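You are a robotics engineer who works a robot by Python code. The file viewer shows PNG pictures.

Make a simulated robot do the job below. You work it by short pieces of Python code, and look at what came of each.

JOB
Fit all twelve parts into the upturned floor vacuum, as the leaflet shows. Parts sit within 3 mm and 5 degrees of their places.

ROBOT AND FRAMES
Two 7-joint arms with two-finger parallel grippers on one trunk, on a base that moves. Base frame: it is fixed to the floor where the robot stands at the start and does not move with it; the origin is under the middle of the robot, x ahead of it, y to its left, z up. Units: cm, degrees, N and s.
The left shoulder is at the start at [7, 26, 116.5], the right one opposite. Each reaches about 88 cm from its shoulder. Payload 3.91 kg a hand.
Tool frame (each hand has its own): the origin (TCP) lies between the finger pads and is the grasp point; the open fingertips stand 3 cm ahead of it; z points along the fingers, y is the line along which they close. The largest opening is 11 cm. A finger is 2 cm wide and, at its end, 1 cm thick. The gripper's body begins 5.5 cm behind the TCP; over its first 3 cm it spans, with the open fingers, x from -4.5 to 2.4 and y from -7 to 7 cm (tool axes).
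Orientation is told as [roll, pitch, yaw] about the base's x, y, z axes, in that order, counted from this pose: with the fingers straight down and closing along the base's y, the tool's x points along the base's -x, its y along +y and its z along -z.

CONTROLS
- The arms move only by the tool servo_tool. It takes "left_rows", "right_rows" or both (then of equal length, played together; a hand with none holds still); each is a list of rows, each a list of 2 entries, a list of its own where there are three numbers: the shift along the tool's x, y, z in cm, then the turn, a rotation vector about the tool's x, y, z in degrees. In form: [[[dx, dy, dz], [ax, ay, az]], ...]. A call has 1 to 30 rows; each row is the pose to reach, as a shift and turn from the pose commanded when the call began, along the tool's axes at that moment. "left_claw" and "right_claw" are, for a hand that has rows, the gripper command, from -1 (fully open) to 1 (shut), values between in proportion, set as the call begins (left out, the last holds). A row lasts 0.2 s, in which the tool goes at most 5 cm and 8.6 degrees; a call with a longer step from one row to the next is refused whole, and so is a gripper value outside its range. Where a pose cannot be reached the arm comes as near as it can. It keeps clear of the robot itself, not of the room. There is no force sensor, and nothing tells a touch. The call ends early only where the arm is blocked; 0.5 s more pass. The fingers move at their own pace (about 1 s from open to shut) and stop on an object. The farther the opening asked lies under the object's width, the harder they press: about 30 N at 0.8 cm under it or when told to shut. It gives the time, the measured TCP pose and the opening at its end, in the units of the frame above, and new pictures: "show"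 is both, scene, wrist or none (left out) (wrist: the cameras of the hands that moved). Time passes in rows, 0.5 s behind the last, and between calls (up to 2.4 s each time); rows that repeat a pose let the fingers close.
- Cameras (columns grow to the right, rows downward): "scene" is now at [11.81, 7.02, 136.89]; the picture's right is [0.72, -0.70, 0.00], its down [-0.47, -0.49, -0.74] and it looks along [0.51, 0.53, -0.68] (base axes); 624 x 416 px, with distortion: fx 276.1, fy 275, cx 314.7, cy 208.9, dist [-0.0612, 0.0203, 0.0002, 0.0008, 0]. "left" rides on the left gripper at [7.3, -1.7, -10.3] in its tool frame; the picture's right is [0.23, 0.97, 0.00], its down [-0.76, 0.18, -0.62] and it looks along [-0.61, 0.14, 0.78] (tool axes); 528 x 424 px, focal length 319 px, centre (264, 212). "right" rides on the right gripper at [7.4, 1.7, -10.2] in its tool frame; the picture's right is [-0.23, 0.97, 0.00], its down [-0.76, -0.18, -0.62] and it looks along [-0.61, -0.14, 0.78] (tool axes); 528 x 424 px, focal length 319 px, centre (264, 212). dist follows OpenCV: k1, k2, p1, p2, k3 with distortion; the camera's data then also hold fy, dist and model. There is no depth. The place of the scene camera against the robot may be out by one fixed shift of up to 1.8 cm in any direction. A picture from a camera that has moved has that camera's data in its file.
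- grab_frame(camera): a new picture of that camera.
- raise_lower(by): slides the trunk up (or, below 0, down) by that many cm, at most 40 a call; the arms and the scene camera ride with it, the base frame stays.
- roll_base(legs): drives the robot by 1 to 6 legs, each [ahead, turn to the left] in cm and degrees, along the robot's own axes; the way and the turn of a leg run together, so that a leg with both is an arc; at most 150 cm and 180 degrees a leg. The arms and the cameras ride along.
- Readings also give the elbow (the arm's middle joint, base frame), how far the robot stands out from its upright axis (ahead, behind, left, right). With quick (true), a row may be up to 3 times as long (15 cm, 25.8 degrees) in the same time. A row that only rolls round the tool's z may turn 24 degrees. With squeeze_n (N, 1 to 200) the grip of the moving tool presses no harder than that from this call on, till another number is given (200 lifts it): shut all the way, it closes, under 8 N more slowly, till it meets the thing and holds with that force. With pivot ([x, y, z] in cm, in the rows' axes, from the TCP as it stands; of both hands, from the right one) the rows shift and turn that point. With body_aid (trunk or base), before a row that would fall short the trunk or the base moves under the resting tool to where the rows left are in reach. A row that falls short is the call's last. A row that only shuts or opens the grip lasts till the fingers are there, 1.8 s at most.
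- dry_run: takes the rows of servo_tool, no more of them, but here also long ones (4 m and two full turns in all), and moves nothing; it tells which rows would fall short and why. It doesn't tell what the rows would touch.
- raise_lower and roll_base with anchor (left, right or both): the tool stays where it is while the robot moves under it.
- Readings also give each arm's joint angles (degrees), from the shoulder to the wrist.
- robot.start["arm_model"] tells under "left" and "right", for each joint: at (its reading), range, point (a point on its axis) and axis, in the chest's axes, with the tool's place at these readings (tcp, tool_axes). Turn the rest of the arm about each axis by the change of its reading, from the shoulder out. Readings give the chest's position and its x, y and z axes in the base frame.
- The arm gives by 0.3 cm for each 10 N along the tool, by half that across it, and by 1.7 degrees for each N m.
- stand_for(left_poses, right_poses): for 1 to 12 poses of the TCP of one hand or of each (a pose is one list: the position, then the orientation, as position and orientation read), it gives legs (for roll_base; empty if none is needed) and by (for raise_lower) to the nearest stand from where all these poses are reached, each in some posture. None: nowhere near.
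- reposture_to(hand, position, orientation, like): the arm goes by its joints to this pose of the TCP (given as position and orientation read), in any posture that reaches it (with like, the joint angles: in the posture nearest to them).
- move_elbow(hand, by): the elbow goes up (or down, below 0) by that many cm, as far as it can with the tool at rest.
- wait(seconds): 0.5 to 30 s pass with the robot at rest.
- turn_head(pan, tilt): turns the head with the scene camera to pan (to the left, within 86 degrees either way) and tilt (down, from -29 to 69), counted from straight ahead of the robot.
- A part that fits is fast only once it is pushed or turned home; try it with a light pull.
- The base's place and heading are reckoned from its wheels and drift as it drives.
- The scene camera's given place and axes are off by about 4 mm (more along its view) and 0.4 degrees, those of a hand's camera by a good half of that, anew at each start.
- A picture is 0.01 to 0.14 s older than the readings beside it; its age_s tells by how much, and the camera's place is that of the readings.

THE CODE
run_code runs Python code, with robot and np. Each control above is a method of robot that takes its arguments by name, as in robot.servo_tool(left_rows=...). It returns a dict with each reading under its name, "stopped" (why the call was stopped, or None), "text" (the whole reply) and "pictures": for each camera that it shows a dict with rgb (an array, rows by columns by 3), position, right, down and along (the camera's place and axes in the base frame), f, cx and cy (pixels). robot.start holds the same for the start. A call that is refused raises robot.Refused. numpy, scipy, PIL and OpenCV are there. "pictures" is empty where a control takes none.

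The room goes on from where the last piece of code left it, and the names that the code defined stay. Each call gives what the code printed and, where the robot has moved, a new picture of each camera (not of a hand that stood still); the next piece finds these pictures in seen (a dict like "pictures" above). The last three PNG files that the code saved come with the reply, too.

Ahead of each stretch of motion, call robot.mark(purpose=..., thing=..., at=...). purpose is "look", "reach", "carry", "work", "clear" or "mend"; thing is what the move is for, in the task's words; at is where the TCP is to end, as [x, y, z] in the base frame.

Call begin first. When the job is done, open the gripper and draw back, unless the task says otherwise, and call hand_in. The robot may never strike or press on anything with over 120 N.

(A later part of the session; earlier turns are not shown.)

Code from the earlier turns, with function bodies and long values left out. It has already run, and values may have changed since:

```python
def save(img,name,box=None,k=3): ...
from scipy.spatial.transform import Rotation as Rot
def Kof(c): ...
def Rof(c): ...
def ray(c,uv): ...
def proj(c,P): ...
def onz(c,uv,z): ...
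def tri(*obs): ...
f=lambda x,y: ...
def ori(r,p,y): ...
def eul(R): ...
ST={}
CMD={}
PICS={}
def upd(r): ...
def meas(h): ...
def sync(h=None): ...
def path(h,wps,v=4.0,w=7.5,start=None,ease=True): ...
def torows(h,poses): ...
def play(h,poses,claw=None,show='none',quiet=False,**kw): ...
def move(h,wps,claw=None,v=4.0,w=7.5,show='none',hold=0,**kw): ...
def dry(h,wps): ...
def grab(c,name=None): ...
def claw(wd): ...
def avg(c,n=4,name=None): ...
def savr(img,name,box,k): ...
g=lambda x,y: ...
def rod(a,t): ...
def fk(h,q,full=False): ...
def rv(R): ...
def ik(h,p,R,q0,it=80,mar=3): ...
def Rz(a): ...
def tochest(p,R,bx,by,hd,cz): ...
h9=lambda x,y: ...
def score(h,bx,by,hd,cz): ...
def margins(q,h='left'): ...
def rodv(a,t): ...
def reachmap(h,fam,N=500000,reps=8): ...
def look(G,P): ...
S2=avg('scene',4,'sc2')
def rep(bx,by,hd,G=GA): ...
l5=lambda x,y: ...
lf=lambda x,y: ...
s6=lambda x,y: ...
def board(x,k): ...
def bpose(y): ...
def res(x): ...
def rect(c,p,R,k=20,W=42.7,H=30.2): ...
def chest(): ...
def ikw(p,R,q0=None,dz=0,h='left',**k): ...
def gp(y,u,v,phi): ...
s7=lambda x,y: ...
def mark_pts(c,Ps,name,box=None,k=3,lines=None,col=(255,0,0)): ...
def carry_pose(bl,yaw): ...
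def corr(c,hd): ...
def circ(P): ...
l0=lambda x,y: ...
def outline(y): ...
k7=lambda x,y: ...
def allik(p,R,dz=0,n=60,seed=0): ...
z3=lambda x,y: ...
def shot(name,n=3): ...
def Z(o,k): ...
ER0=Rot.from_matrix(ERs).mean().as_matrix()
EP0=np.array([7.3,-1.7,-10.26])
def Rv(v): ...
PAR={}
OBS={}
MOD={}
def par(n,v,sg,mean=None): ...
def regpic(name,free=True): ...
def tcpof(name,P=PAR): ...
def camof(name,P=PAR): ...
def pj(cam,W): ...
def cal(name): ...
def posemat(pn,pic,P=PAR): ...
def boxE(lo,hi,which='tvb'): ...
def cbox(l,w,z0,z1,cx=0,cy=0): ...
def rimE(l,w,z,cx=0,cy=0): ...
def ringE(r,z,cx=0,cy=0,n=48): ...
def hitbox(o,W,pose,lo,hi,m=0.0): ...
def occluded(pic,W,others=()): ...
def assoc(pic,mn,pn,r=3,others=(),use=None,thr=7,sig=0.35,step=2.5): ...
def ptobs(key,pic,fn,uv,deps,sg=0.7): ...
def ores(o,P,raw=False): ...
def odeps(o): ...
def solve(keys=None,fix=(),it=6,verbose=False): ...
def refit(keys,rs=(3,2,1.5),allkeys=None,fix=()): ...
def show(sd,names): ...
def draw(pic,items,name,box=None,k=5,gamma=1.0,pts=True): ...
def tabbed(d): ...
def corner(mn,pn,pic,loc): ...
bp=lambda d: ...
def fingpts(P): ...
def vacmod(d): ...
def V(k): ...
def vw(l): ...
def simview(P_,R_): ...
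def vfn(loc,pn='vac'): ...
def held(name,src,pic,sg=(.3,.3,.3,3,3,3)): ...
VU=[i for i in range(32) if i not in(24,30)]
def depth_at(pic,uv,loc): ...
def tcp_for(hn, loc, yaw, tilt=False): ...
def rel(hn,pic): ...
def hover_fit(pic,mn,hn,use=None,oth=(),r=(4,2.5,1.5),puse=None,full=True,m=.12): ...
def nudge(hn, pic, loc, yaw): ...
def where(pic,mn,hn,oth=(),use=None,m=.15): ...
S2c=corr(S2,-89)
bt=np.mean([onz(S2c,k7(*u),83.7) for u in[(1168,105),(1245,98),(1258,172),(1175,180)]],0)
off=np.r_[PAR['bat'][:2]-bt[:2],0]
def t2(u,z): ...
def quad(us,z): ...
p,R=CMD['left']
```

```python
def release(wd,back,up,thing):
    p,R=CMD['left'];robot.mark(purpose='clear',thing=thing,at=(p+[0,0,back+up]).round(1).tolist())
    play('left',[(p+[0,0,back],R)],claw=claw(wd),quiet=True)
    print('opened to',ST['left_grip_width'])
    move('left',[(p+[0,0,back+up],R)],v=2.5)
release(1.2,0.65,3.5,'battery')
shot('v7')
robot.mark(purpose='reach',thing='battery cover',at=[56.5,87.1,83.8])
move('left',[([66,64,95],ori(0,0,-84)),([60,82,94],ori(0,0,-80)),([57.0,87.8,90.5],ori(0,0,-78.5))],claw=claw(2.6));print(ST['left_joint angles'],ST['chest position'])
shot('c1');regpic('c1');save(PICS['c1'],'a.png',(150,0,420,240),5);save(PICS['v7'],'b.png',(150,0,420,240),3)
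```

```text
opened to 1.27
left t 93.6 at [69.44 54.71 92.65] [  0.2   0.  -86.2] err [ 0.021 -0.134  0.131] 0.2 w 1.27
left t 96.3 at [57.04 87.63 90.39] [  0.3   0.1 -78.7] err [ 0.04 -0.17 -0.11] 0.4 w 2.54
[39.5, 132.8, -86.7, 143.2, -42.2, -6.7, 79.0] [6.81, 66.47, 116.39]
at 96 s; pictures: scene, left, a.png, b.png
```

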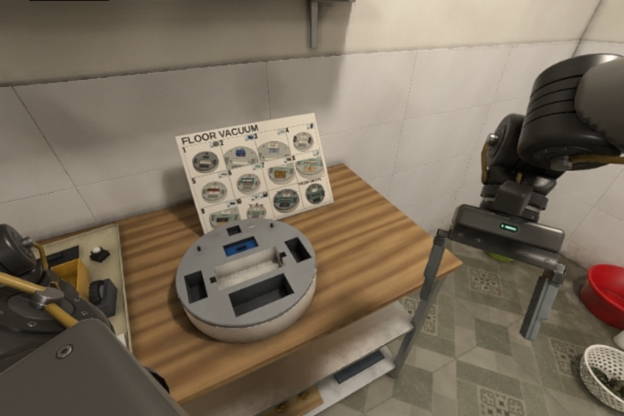

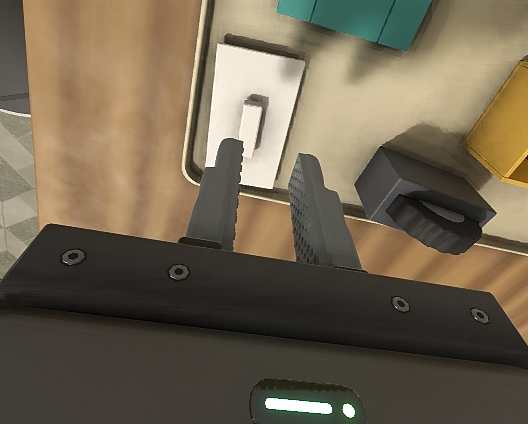

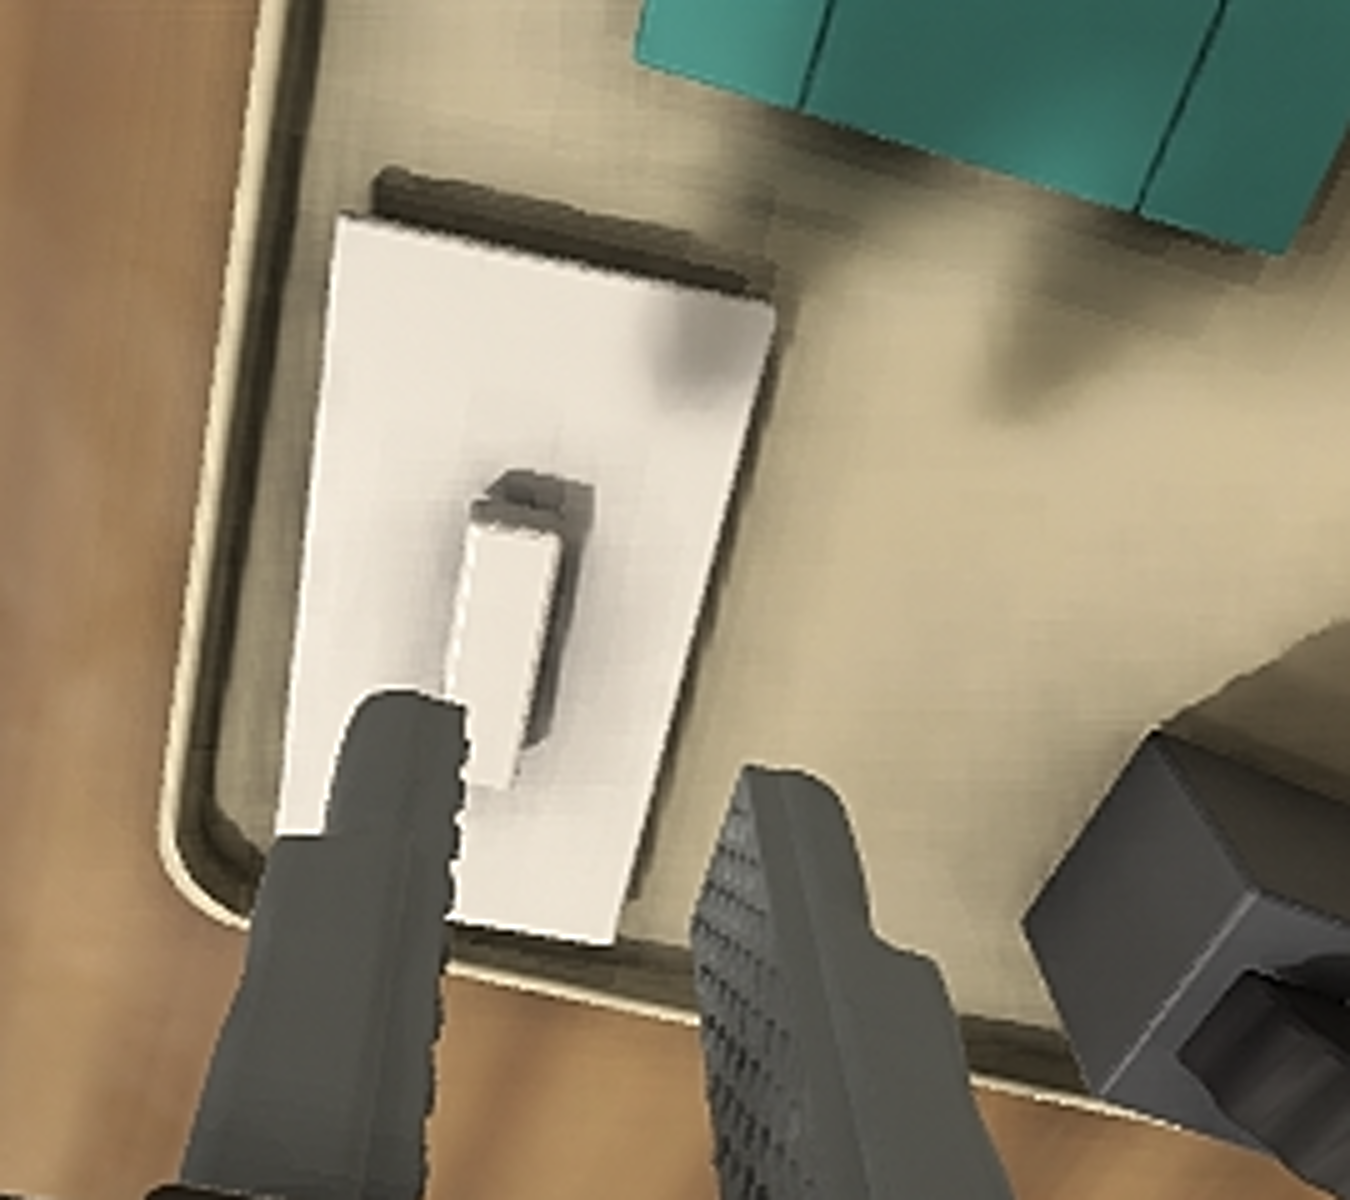

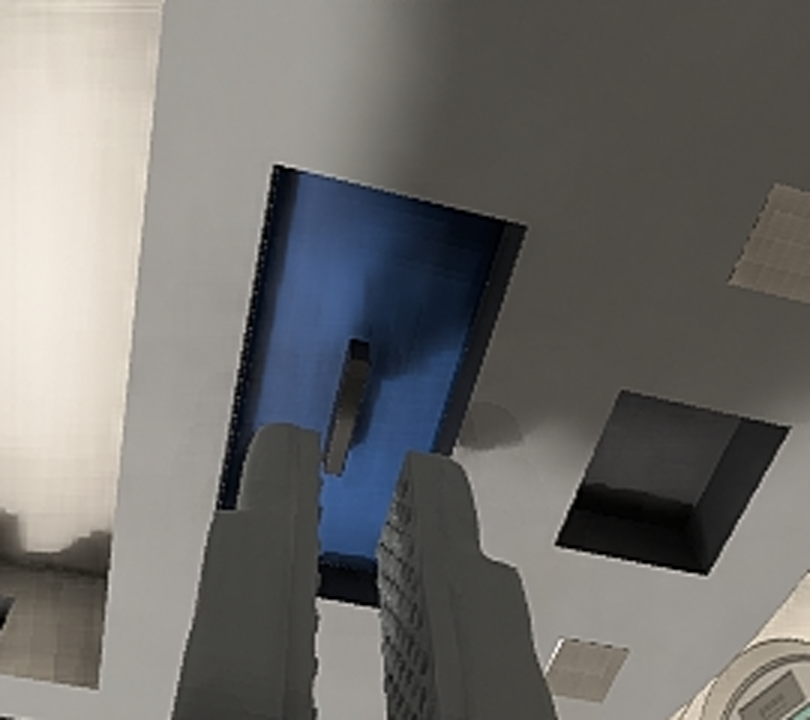

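```python
c1=Z((150,0),5)
MOD['cov']=tabbed;par('d_cov',[9.3,5.2,.2,3.6,1.0,.9],[1,1,.1,1,1,1]);par('cov',[56.2,87.1,80.6,-79],[3,3,.3,10])
tp_=lambda d:[(-d[0]/2,-d[1]/2,d[2]),(-d[0]/2,d[1]/2,d[2]),(d[0]/2,d[1]/2,d[2]),(-d[3]/2,-d[4]/2,d[2]+d[5]),(-d[3]/2,d[4]/2,d[2]+d[5]),(d[3]/2,d[4]/2,d[2]+d[5]),(-d[3]/2,-d[4]/2,d[2])]
ptobs('c1pts','c1',corner('cov','cov','c1',tp_),[c1(*u) for u in[(337,218),(776,303),(613,944),(468,520),(560,536),(514,788),(472,497)]],['cov','d_cov'],1.)
sd=solve(['c1pts'],fix=('ext',),it=10)
assoc('c1','cov','cov',r=2,use=[0,3,6,9,12,15,18,21,22]);sd=refit(['c1pts',('c1','cov','cov')],(2,1.5),fix=('ext',));show(sd,['cov','d_cov'])
x,y,z,yw=PAR['cov']
P_=np.array([x,y,86.0]);R_=ori(0,0,yw)
r=dry('left',path('left',[(P_,R_),([x,y,83.8],R_)]))
if 'every row' in r['text']:
    move('left',[(P_,R_)],v=2.5);print(ST['left_joint angles'],ST['chest position'])
    shot('c2');regpic('c2');assoc('c2','cov','cov',r=5,use=[0,3,6,9,12,15,18,21,22])
    sd=refit([('c2','cov','cov')],(5,3,1.5),allkeys=['c1pts',('c1','cov','cov'),('c2','cov','cov')],fix=('ext',));show(sd,['cov','d_cov','p_c1','p_c2'])
    draw('c2',[('cov','cov')],'a.png',(170,0,390,240),k=5)
```

```text
cov [ 56.451  86.347  80.613 -76.781] +- [0.069 0.14  0.296 0.236]
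d_cov [9.383 5.262 0.201 3.568 1.172 0.897] +- [0.147 0.084 0.1   0.062 0.029 0.048]
every row is in reach
left t 97.1 at [56.47 86.25 85.88] [  0.3   0.1 -76.8] err [ 0.019 -0.097 -0.12 ] 0.3 w 2.54
[40.5, 124.0, -92.8, 142.6, -40.0, -15.8, 82.8] [6.82, 66.49, 116.39]
cov [ 56.385  86.464  80.855 -76.888] +- [0.055 0.101 0.223 0.168]
d_cov [9.28  5.206 0.228 3.559 1.165 0.87 ] +- [0.119 0.067 0.097 0.049 0.023 0.03 ]
p_c1 [-0.03   0.025  0.019 -0.009  0.002 -0.016] +- [0.037 0.037 0.046 0.078 0.078 0.078]
p_c2 [ 0.031 -0.022 -0.026  0.     0.003  0.013] +- [0.037 0.037 0.044 0.079 0.079 0.078]
at 97 s; pictures: scene, left, a.png
```

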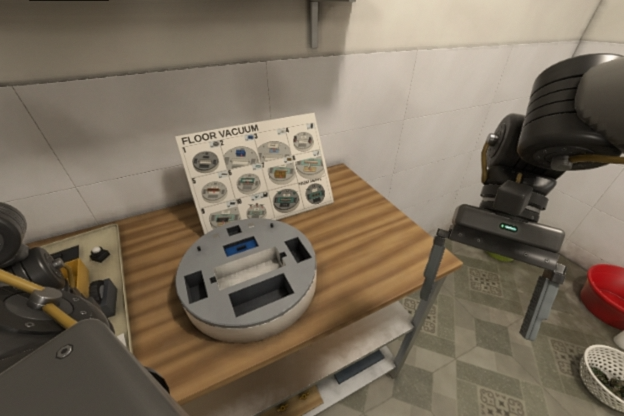

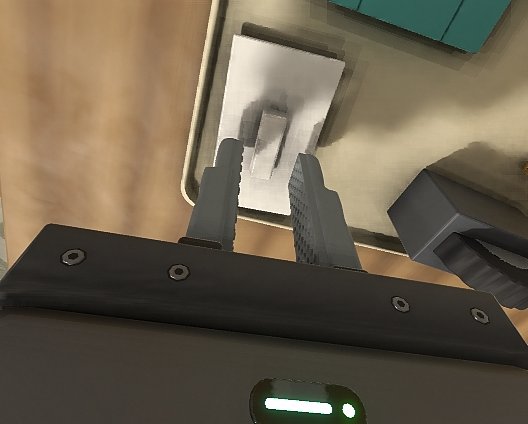

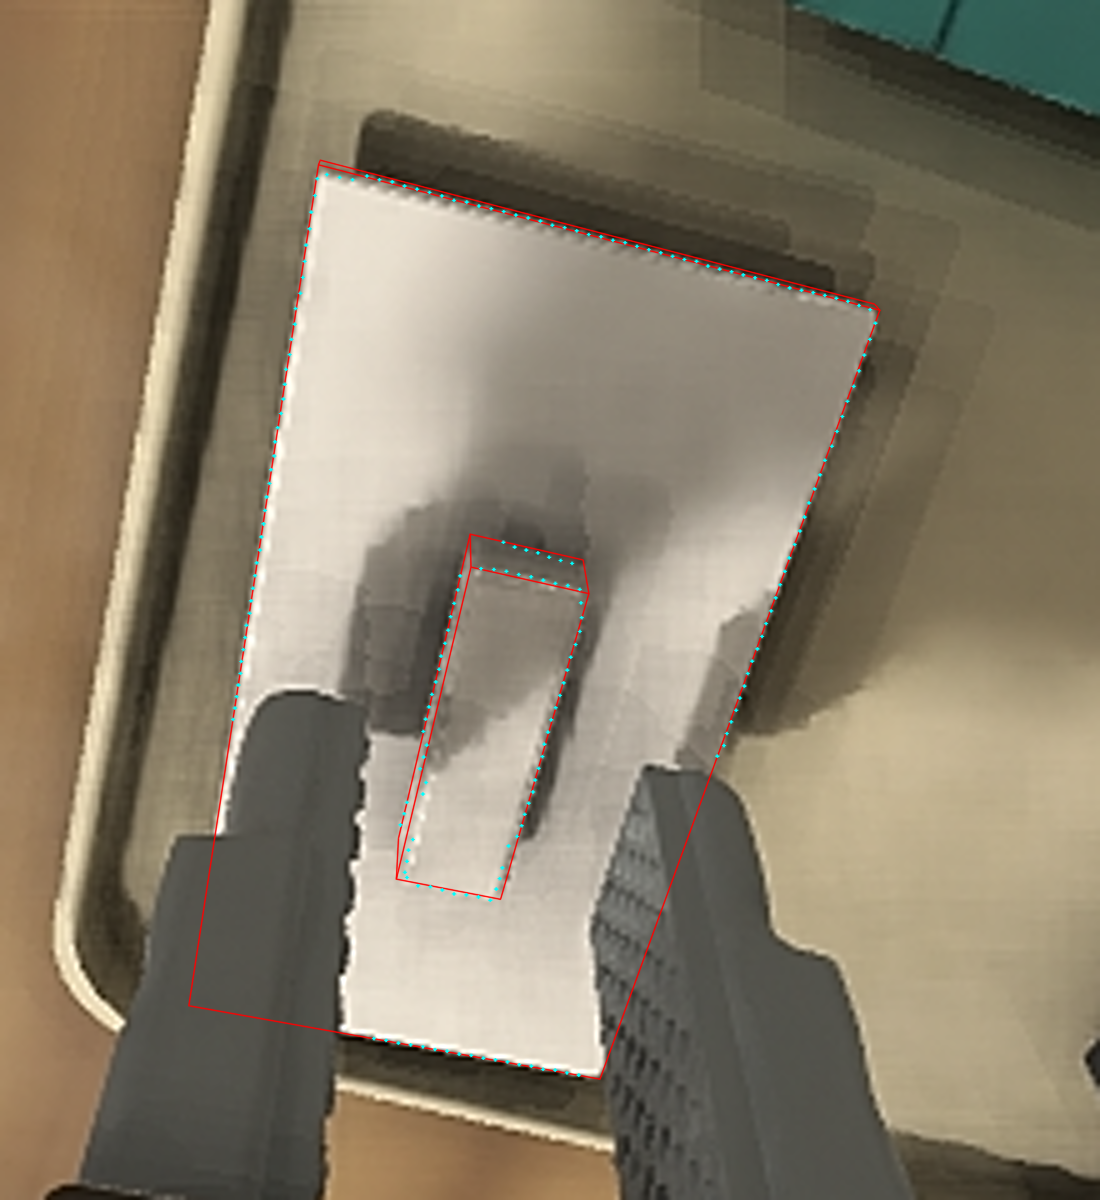

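```python
x,y,z,yw=PAR['cov'];R_=ori(0,0,yw)
move('left',[([x,y+0.05,84.25],R_)],v=1.5)
play('left',[CMD['left']],claw=1,squeeze_n=35)
shot('c3');regpic('c3');held('h_cov','cov','c3',(.3,.3,.3,3,.5,.5));CU=[0,3,6,9,12,15,18,21,22]
assoc('c3','cov','h_cov',r=4,use=CU);sd=refit([('c3','cov','h_cov')],(4,2,1.5),fix=('ext','d_cov'));show(sd,['h_cov'])
P_,R2=tcp_for('h_cov',[V('bax'),0,1.4],-90)
p,R=CMD['left']
wps=[(p+[0,0,3],R),([58.5,80,93],ori(0,0,-80)),(P_+[-1,5,2.5],R2),(P_+[0,0.5,0.8],R2),(P_,R2)]
r=dry('left',path('left',wps))
if 'every row' in r['text']:
    robot.mark(purpose='carry',thing='battery cover',at=(P_-[0,0,1.4]).round(1).tolist())
    move('left',wps);print(ST['left_joint angles'])
    VU=[i for i in VU if i not in(16,17,18,19)]
    sd=hover_fit('c4','cov','h_cov',puse=CU,m=.4);show(sd,['ext','vac','cov','d_cov']);print(V('bax'))
    draw('c4',[('vac','vac'),('cov','h_cov')],'a.png',(130,0,430,240),k=5,gamma=.8)
```

```text
left t 97.9 at [56.33 86.4  84.33] [  0.3   0.1 -76.8] err [-0.055 -0.114  0.08 ] 0.3 w 2.54
left t 99.0 at [56.39 86.21 84.35] [  0.3   0.1 -76.8] err [ 0.005 -0.304  0.1  ] 0.3 w 1.09
h_cov [-0.145  0.53  -3.493  0.811 -0.236 -0.403] +- [0.02  0.021 0.042 0.394 0.435 0.292]
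left hand would fall short: row 3, 4 (row 3: joint 4 at its end (1 is at the shoulder); short by 3.7 cm and 1.0 degrees; another posture of the arm reaches the last pose; with body_aid the robot looks for a place from which the rows are in reach)
at 99 s; pictures: scene, left
```

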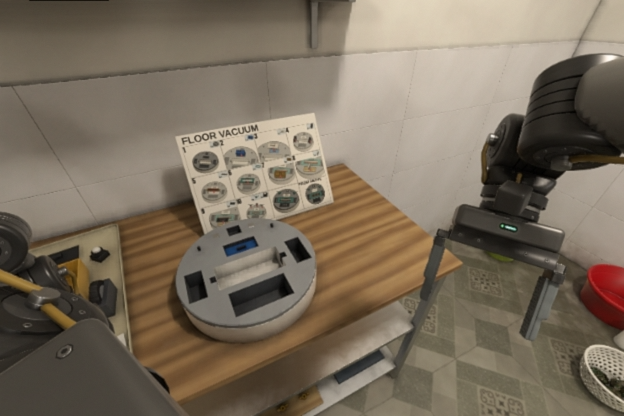

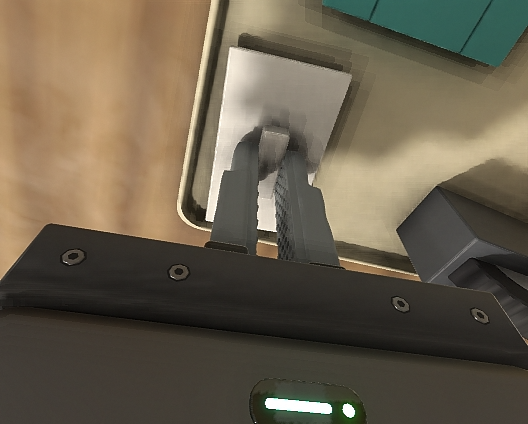

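```python
draw('c3',[('cov','h_cov'),('cov','cov')],'a.png',(170,0,390,240),k=5)
print(PAR['p_c3'],PICS['c3']['T0'][0],PICS['c3']['tcp'][0],ST['left_joint angles'])
wps=[(p+[0.3,0,3],R),([60,85,91],ori(0,0,-79)),([63,75,93.5],ori(0,0,-82)),(P_+[-1,5,2.5],R2),(P_+[0,0.5,0.8],R2),(P_,R2)]
r=dry('left',path('left',wps))
```

```text
[0. 0. 0. 0. 0. 0.] [56.302 86.217 84.349] [56.39 86.21 84.35] [41.5, 121.6, -96.7, 141.2, -37.9, -18.3, 81.3]
every row is in reach
at 99 s; pictures: scene, a.png
```

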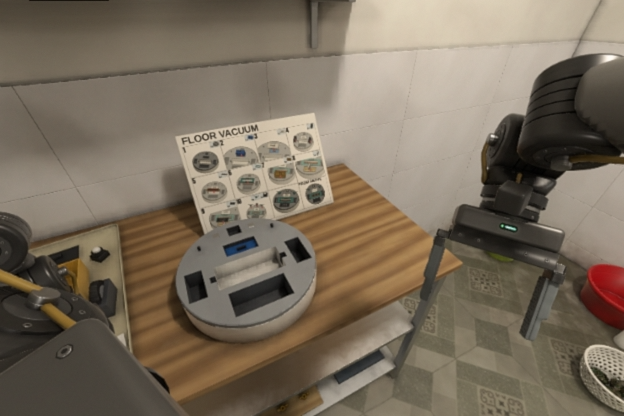

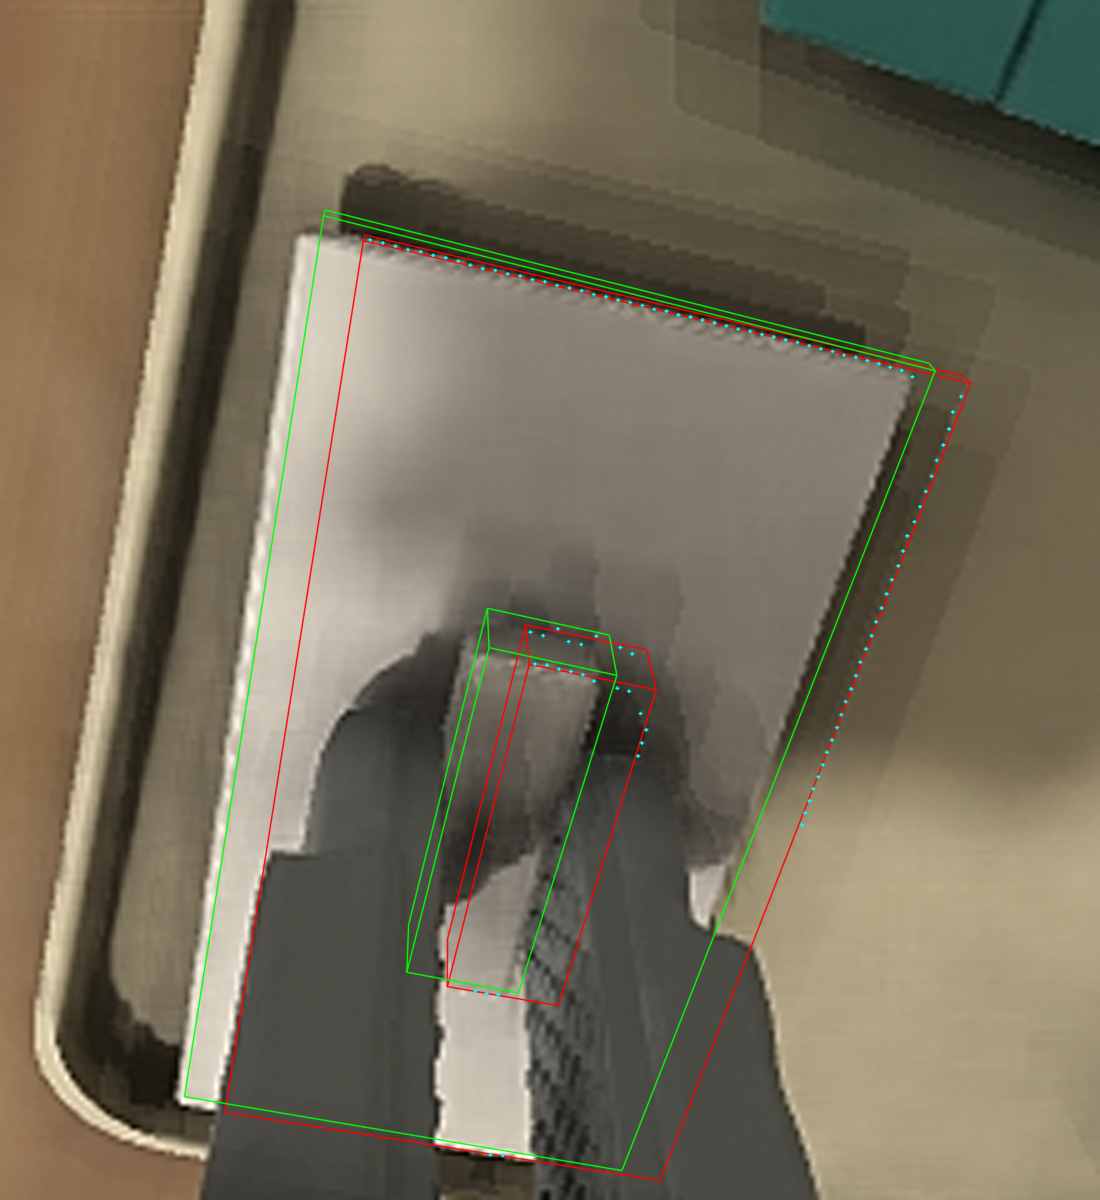

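```python
def regpic(name):
    c=PICS[name];Rc=Rof(c)@ER0.T;pc=np.array(c['position'])-Rc@EP0
    ps=[pc,c['tcp'][0]];Rs=[Rc,c['tcp'][1]];w=[1,1]
    if 'cmd' in c and np.linalg.norm(c['cmd'][0]-np.mean(ps,0))<0.3: ps.append(c['cmd'][0]);Rs.append(c['tcp'][1]);w.append(.7)
    c['T0']=(np.average(ps,0,w),Rot.from_matrix(Rs).mean(w).as_matrix())
    par('p_'+name,np.zeros(6),[.07,.07,.06,.1,.1,.1])
par('h_cov',[-0.1,0,-3.48,0,0,0],(.3,.1,.3,1,.4,.4))
assoc('c3','cov','h_cov',r=3,use=CU);sd=refit([('c3','cov','h_cov')],(3,2,1.5),fix=('ext','d_cov'));show(sd,['h_cov'])
P_,R2=tcp_for('h_cov',[V('bax'),0,1.4],-90)
wps=[(p+[0.3,0,3],R),([60,85,91],ori(0,0,-79)),([63,75,93.5],ori(0,0,-82)),(P_+[-1,5,2.5],R2),(P_+[0,0.5,0.8],R2),(P_,R2)]
robot.mark(purpose='carry',thing='battery cover',at=(P_-[0,0,1.4]).round(1).tolist())
move('left',wps);print(ST['left_joint angles'])
VU=[i for i in VU if i not in(16,17,18,19)]
sd=hover_fit('c4','cov','h_cov',puse=CU,m=.4);show(sd,['ext','vac','cov','d_cov']);print(V('bax'))
draw('c4',[('vac','vac'),('cov','h_cov')],'a.png',(130,0,430,240),k=5,gamma=.8)
```

```text
h_cov [-0.154  0.004 -3.454  0.492 -0.172 -0.175] +- [0.014 0.01  0.03  0.213 0.338 0.222]
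left t 101.9 at [69.48 54.51 91.98] [  0.    0.1 -86.2] err [ 0.038 -0.166 -0.002] 0.2 w 1.09
[-42.0, 125.5, 19.0, 114.7, -54.0, 12.1, 110.1]
held [-0.158  0.005 -3.452  0.339 -0.271  0.022] 
rel [ 6.244 -0.156  1.467] [ -0.259   0.128 -89.952] pic [-0.001 -0.035  0.029 -0.002 -0.022 -0.055]
ext [-0.185  0.042 -0.658  0.293  0.087  0.223] +- [0.028 0.054 0.111 0.073 0.09  0.107]
vac [63.209 54.397 87.148  4.015] +- [0.034 0.066 0.125 0.132]
cov [ 56.392  86.448  80.812 -76.95 ] +- [0.055 0.094 0.187 0.209]
d_cov [9.299 5.217 0.227 3.554 1.187 0.828] +- [0.108 0.061 0.096 0.044 0.02  0.022]
6.202219824627142
at 102 s; pictures: scene, left, a.png
```

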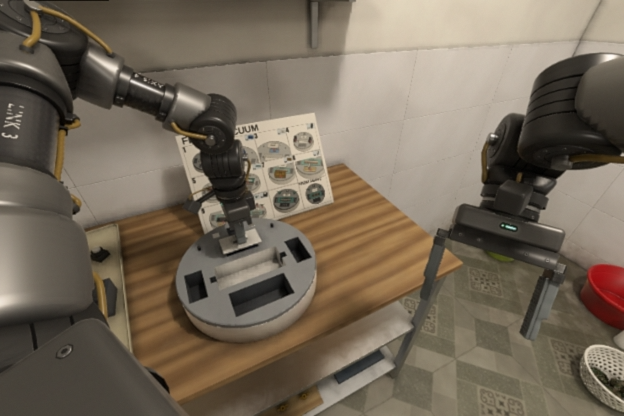

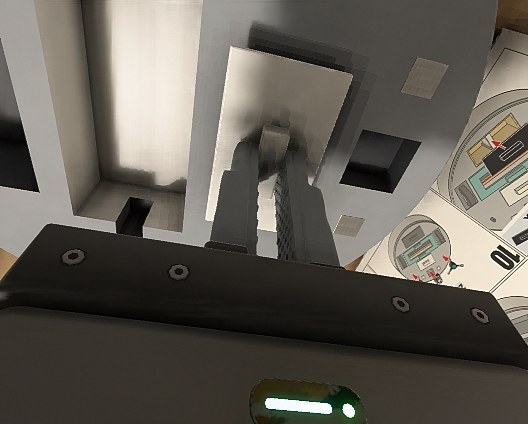

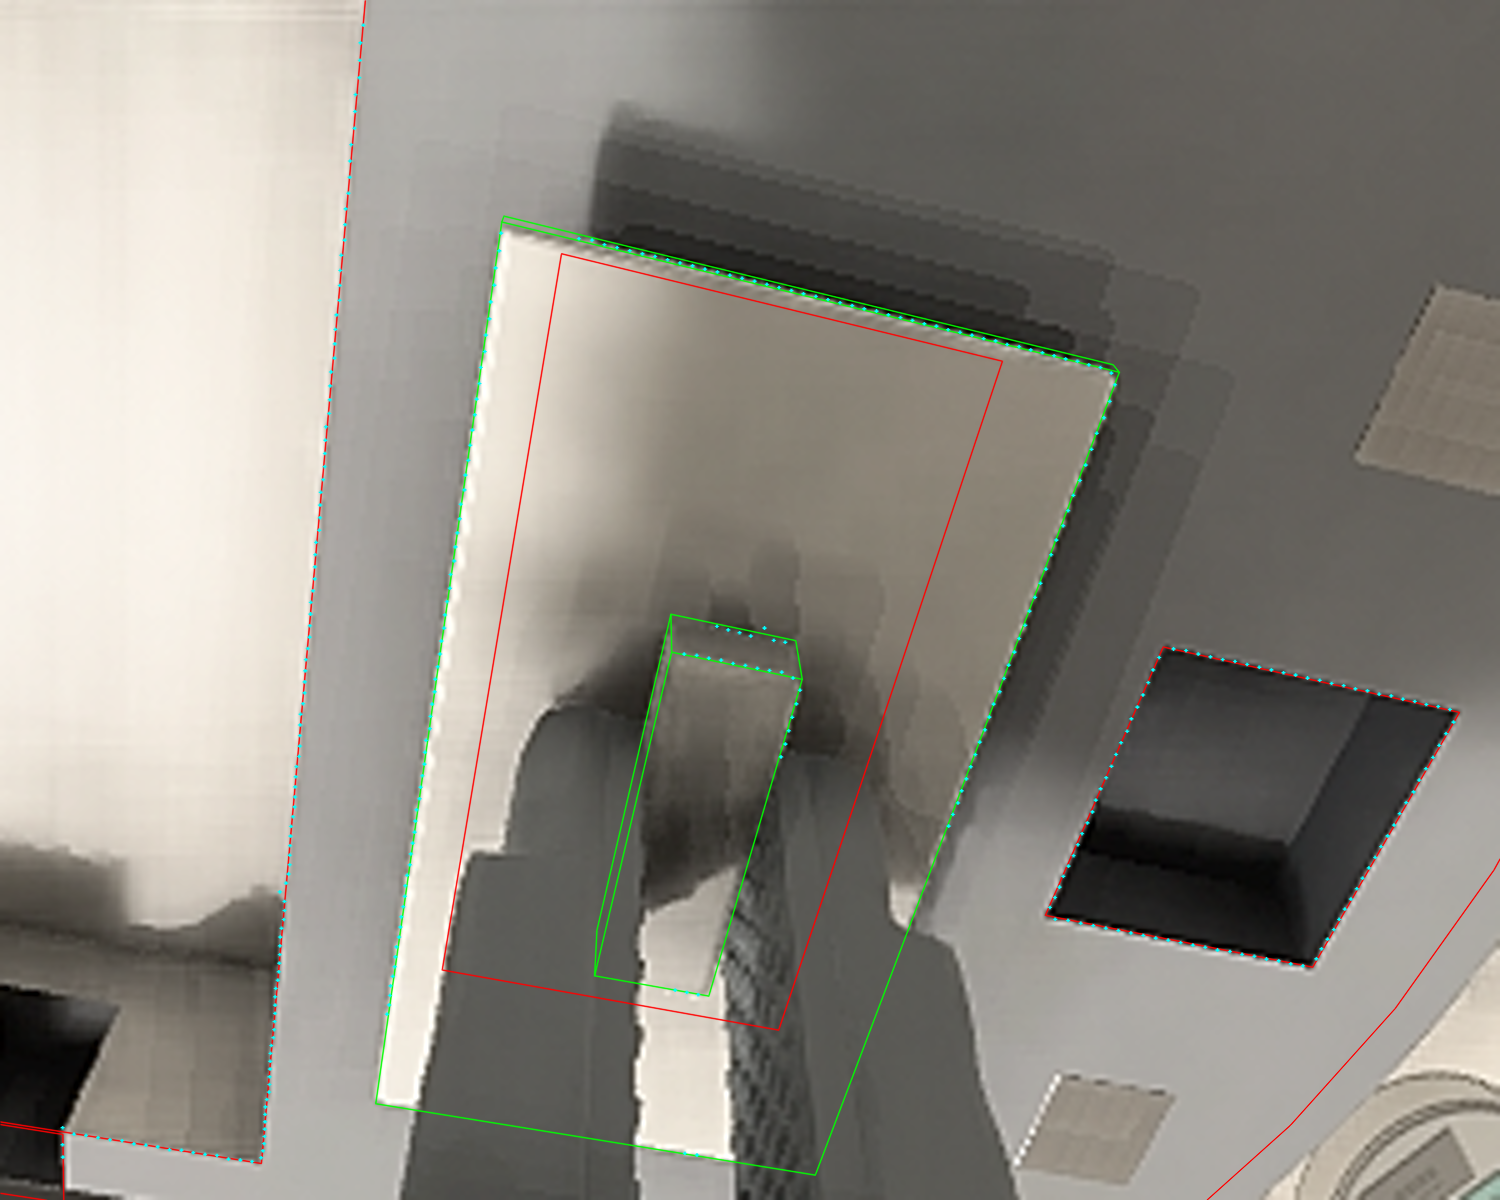

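```python
P1,R1=nudge('h_cov','c4',[V('bax'),0.02,0.9],-90);P2,_=nudge('h_cov','c4',[V('bax'),0.02,-0.05],-90)
play('left',[(P1,R1),(P1+(P2-P1)*.3,R1),(P1+(P2-P1)*.65,R1),(P2,R1)])
where('c5','cov','h_cov',m=.3)
draw('c5',[('vac','vac'),('cov','h_cov')],'a.png',(130,0,430,240),k=4,gamma=.8)
```

```text
left t 103.0 at [69.53 54.64 90.57] [  0.2   0.1 -86.3] err [ 0.142 -0.209  0.105] 0.3 w 1.09
rel [ 6.211 -0.04  -0.028] [ -0.152   0.118 -90.005] tcp-cmd [ 0.018 -0.221  0.106] pic [-0.051 -0.066  0.079]
at 103 s; pictures: scene, left, a.png
```

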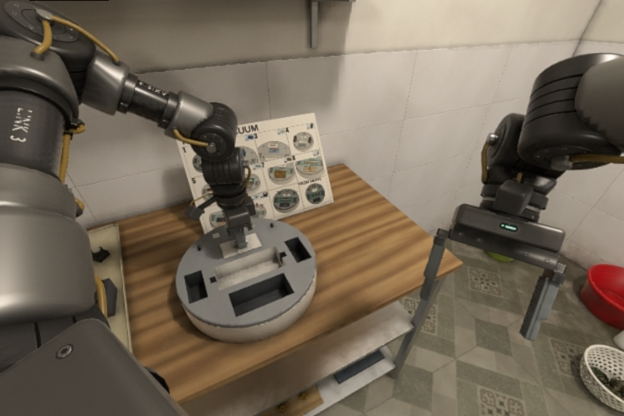

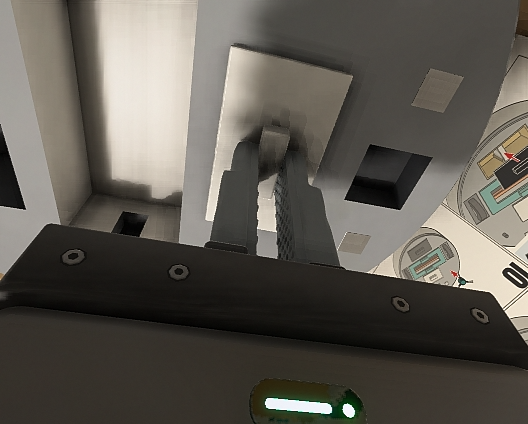

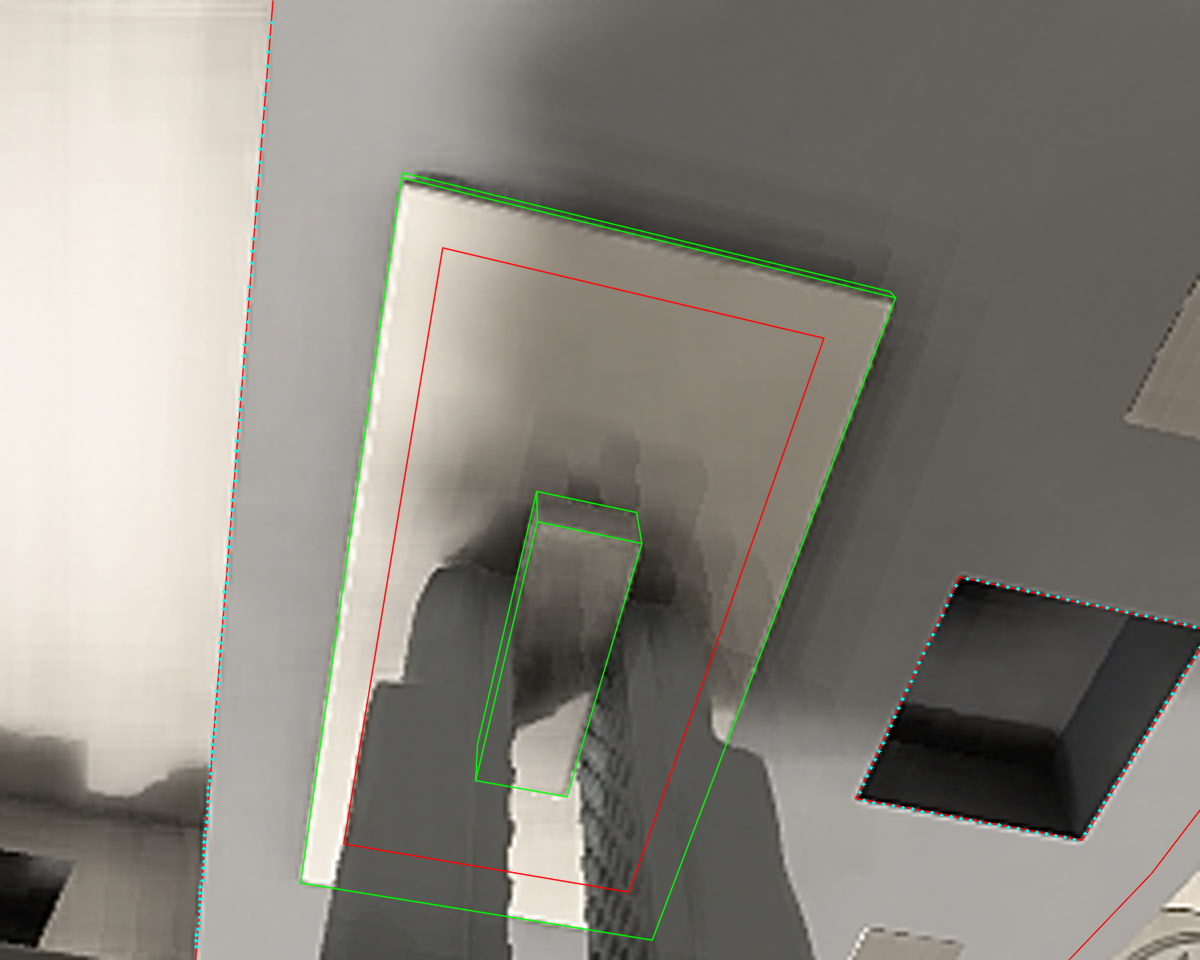

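```python
p,R=CMD['left']
move('left',[(p+[0,0.05,-0.55],R)],v=0.5)
where('c6','cov','h_cov',m=.3)
par('h_cov2',PAR['h_cov'],(.3,.1,.3,1,.6,.6));assoc('c6','cov','h_cov2',r=3,use=CU);refit([('c6','cov','h_cov2')],(3,1.5),fix=('ext','d_cov','p_c6'));print(PAR['h_cov2'],rel('h_cov2','c6'))
draw('c6',[('vac','vac'),('cov','h_cov2')],'a.png',(130,0,430,240),k=4,gamma=.8)
```

```text
left t 103.5 at [69.52 54.64 90.57] [  0.3   0.1 -86.3] err [ 0.132 -0.259  0.655] 0.4 w 1.09
rel [ 6.21  -0.042 -0.029] [ -0.07    0.111 -90.003] tcp-cmd [ 0.011 -0.273  0.655] pic [-0.072 -0.015  0.069]
[-0.12   0.014 -3.504  0.184 -0.176  0.031] (array([ 6.218, -0.079, -0.081]), array([  0.024,   0.12 , -90.157]))
at 104 s; pictures: scene, a.png
```

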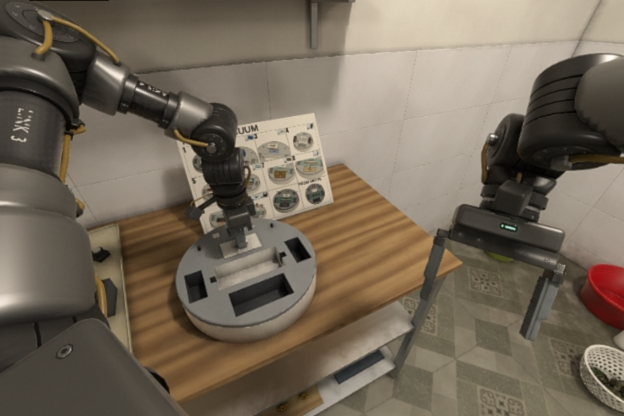

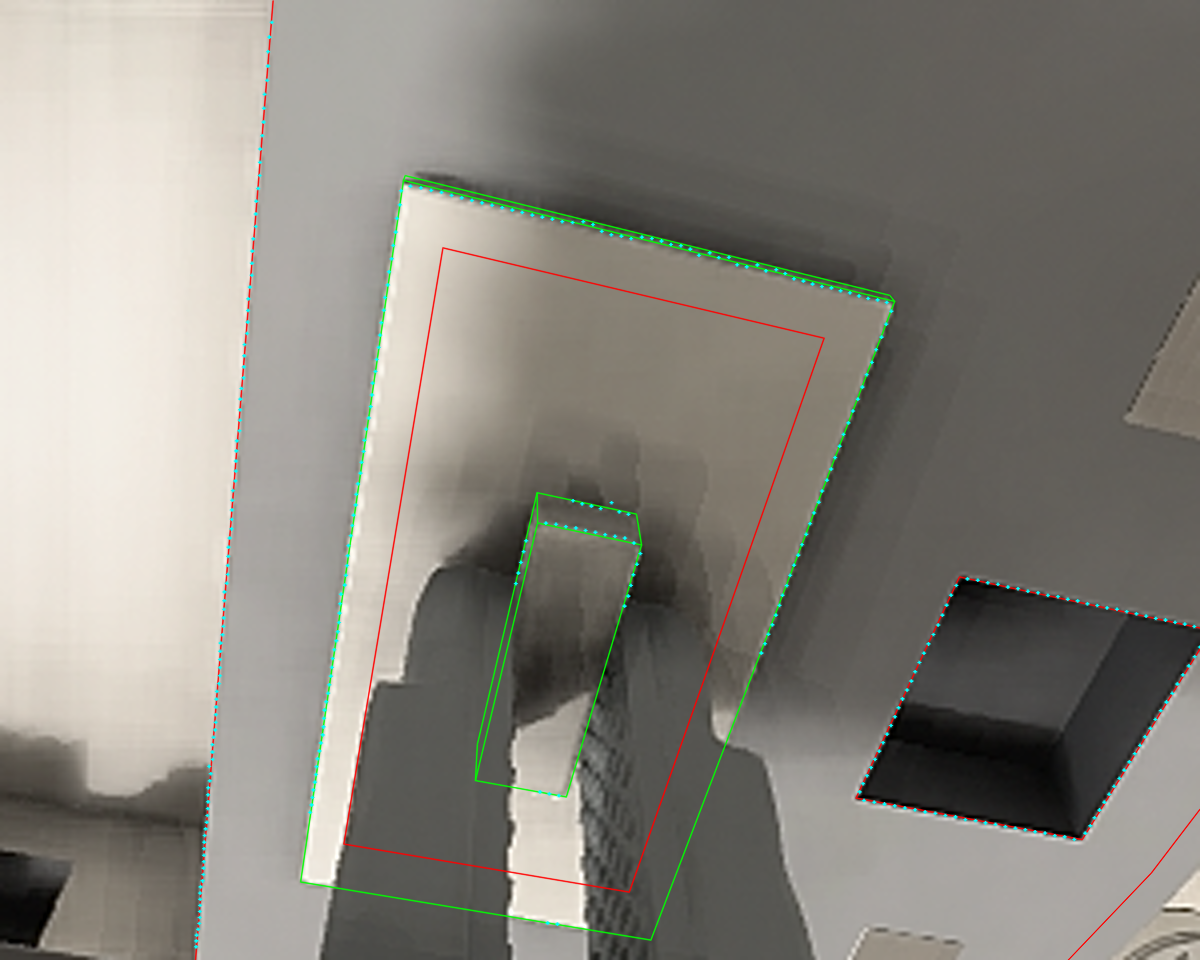

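```python
def wheelmod(d):
    L,W,H,r,tw,cx,cy,cz=d;b1=cbox(L,W,0,H);E=boxE(*b1);S=[b1]
    a0=np.arcsin(np.clip((H-cz)/r,-1,1));a=np.linspace(a0,np.pi-a0,13)
    for sg in(-1,1):
        for i in range(12):
            m=(a[i]+a[i+1])/2;E.append([(cx+r*np.cos(a[i]),cy+sg*tw/2,cz+r*np.sin(a[i])),(cx+r*np.cos(a[i+1]),cy+sg*tw/2,cz+r*np.sin(a[i+1])),(0,sg,0),(np.cos(m),0,np.sin(m))])
    for t in np.linspace(a0,np.pi/2,6)[1:]: S.append(cbox(2*r*np.cos(t-.2)+.1,tw+.15,H,cz+r*np.sin(t)+.05,cx,cy))
    return E,S
MOD['wh']=wheelmod;par('d_wh',[7.8,3.6,4.2,3.1,2.0,0,0,3.8],[.5,.5,1,.5,.5,.5,.5,1]);par('whA',[69.6,87,80.2,3.5],[3,3,.15,10])
ptobs('whA_c1','c1',corner('wh','whA','c1',lambda d:[(-d[0]/2,d[1]/2,0),(-d[0]/2,-d[1]/2,0),(-d[0]/2,d[1]/2,d[2]),(-d[0]/2,-d[1]/2,d[2])]),[c1(*u) for u in[(1157,731),(1025,918),(1250,893),(1098,1093)]],['whA','d_wh'],1.)
solve(['whA_c1'],fix=('ext','p_c1'),it=10)
BU=list(range(12))
for n in('c1','c2'):assoc(n,'wh','whA',r=3,use=BU)
sd=refit([('c1','wh','whA'),('c2','wh','whA'),'whA_c1'],(3,2),fix=('ext','p_c1','p_c2'));show(sd,['whA','d_wh'])
draw('c1',[('wh','whA')],'a.png',(340,120,520,280),k=6,gamma=.6)
x,y,z,yw=PAR['whA'];R_=ori(0,0,yw-180)
p,R=CMD['left']
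wps=[([69.6,66,97],ori(0,0,-125)),([x+0.8,y-0.5,95],R_)]
r=dry('left',path('left',[(p+[0,0,3],R)]+wps+[([x,y,87.5],R_)]))
if 'every row' in r['text']:
    release(3.0,0.6,2.0,'battery cover');shot('c7')
    robot.mark(purpose='reach',thing='first wheel',at=[x,y,87.7])
    move('left',wps,claw=claw(4.0));print(ST['left_joint angles'])
    shot('w1');regpic('w1');draw('w1',[('wh','whA')],'b.png',(150,0,420,260),k=5,gamma=.6)
```

```text
whA [69.777 87.066 80.217  3.301] +- [0.057 0.025 0.068 0.113]
d_wh [7.869 3.571 4.343 3.1   2.    0.    0.    3.8  ] +- [0.032 0.019 0.027 0.5   0.5   0.5   0.5   1.   ]
every row is in reach
opened to 3.0
left t 105.0 at [69.43 54.83 92.69] [  0.3   0.  -86.2] err [ 0.042 -0.069  0.175] 0.4 w 3.01
left t 108.3 at [70.56 86.5  95.06] [   0.     0.1 -176.7] err [-0.017 -0.066  0.06 ] 0.1 w 4.02
[31.0, 127.9, -66.6, 119.7, -49.9, 14.6, -23.1]
at 108 s; pictures: scene, left, a.png, b.png
```

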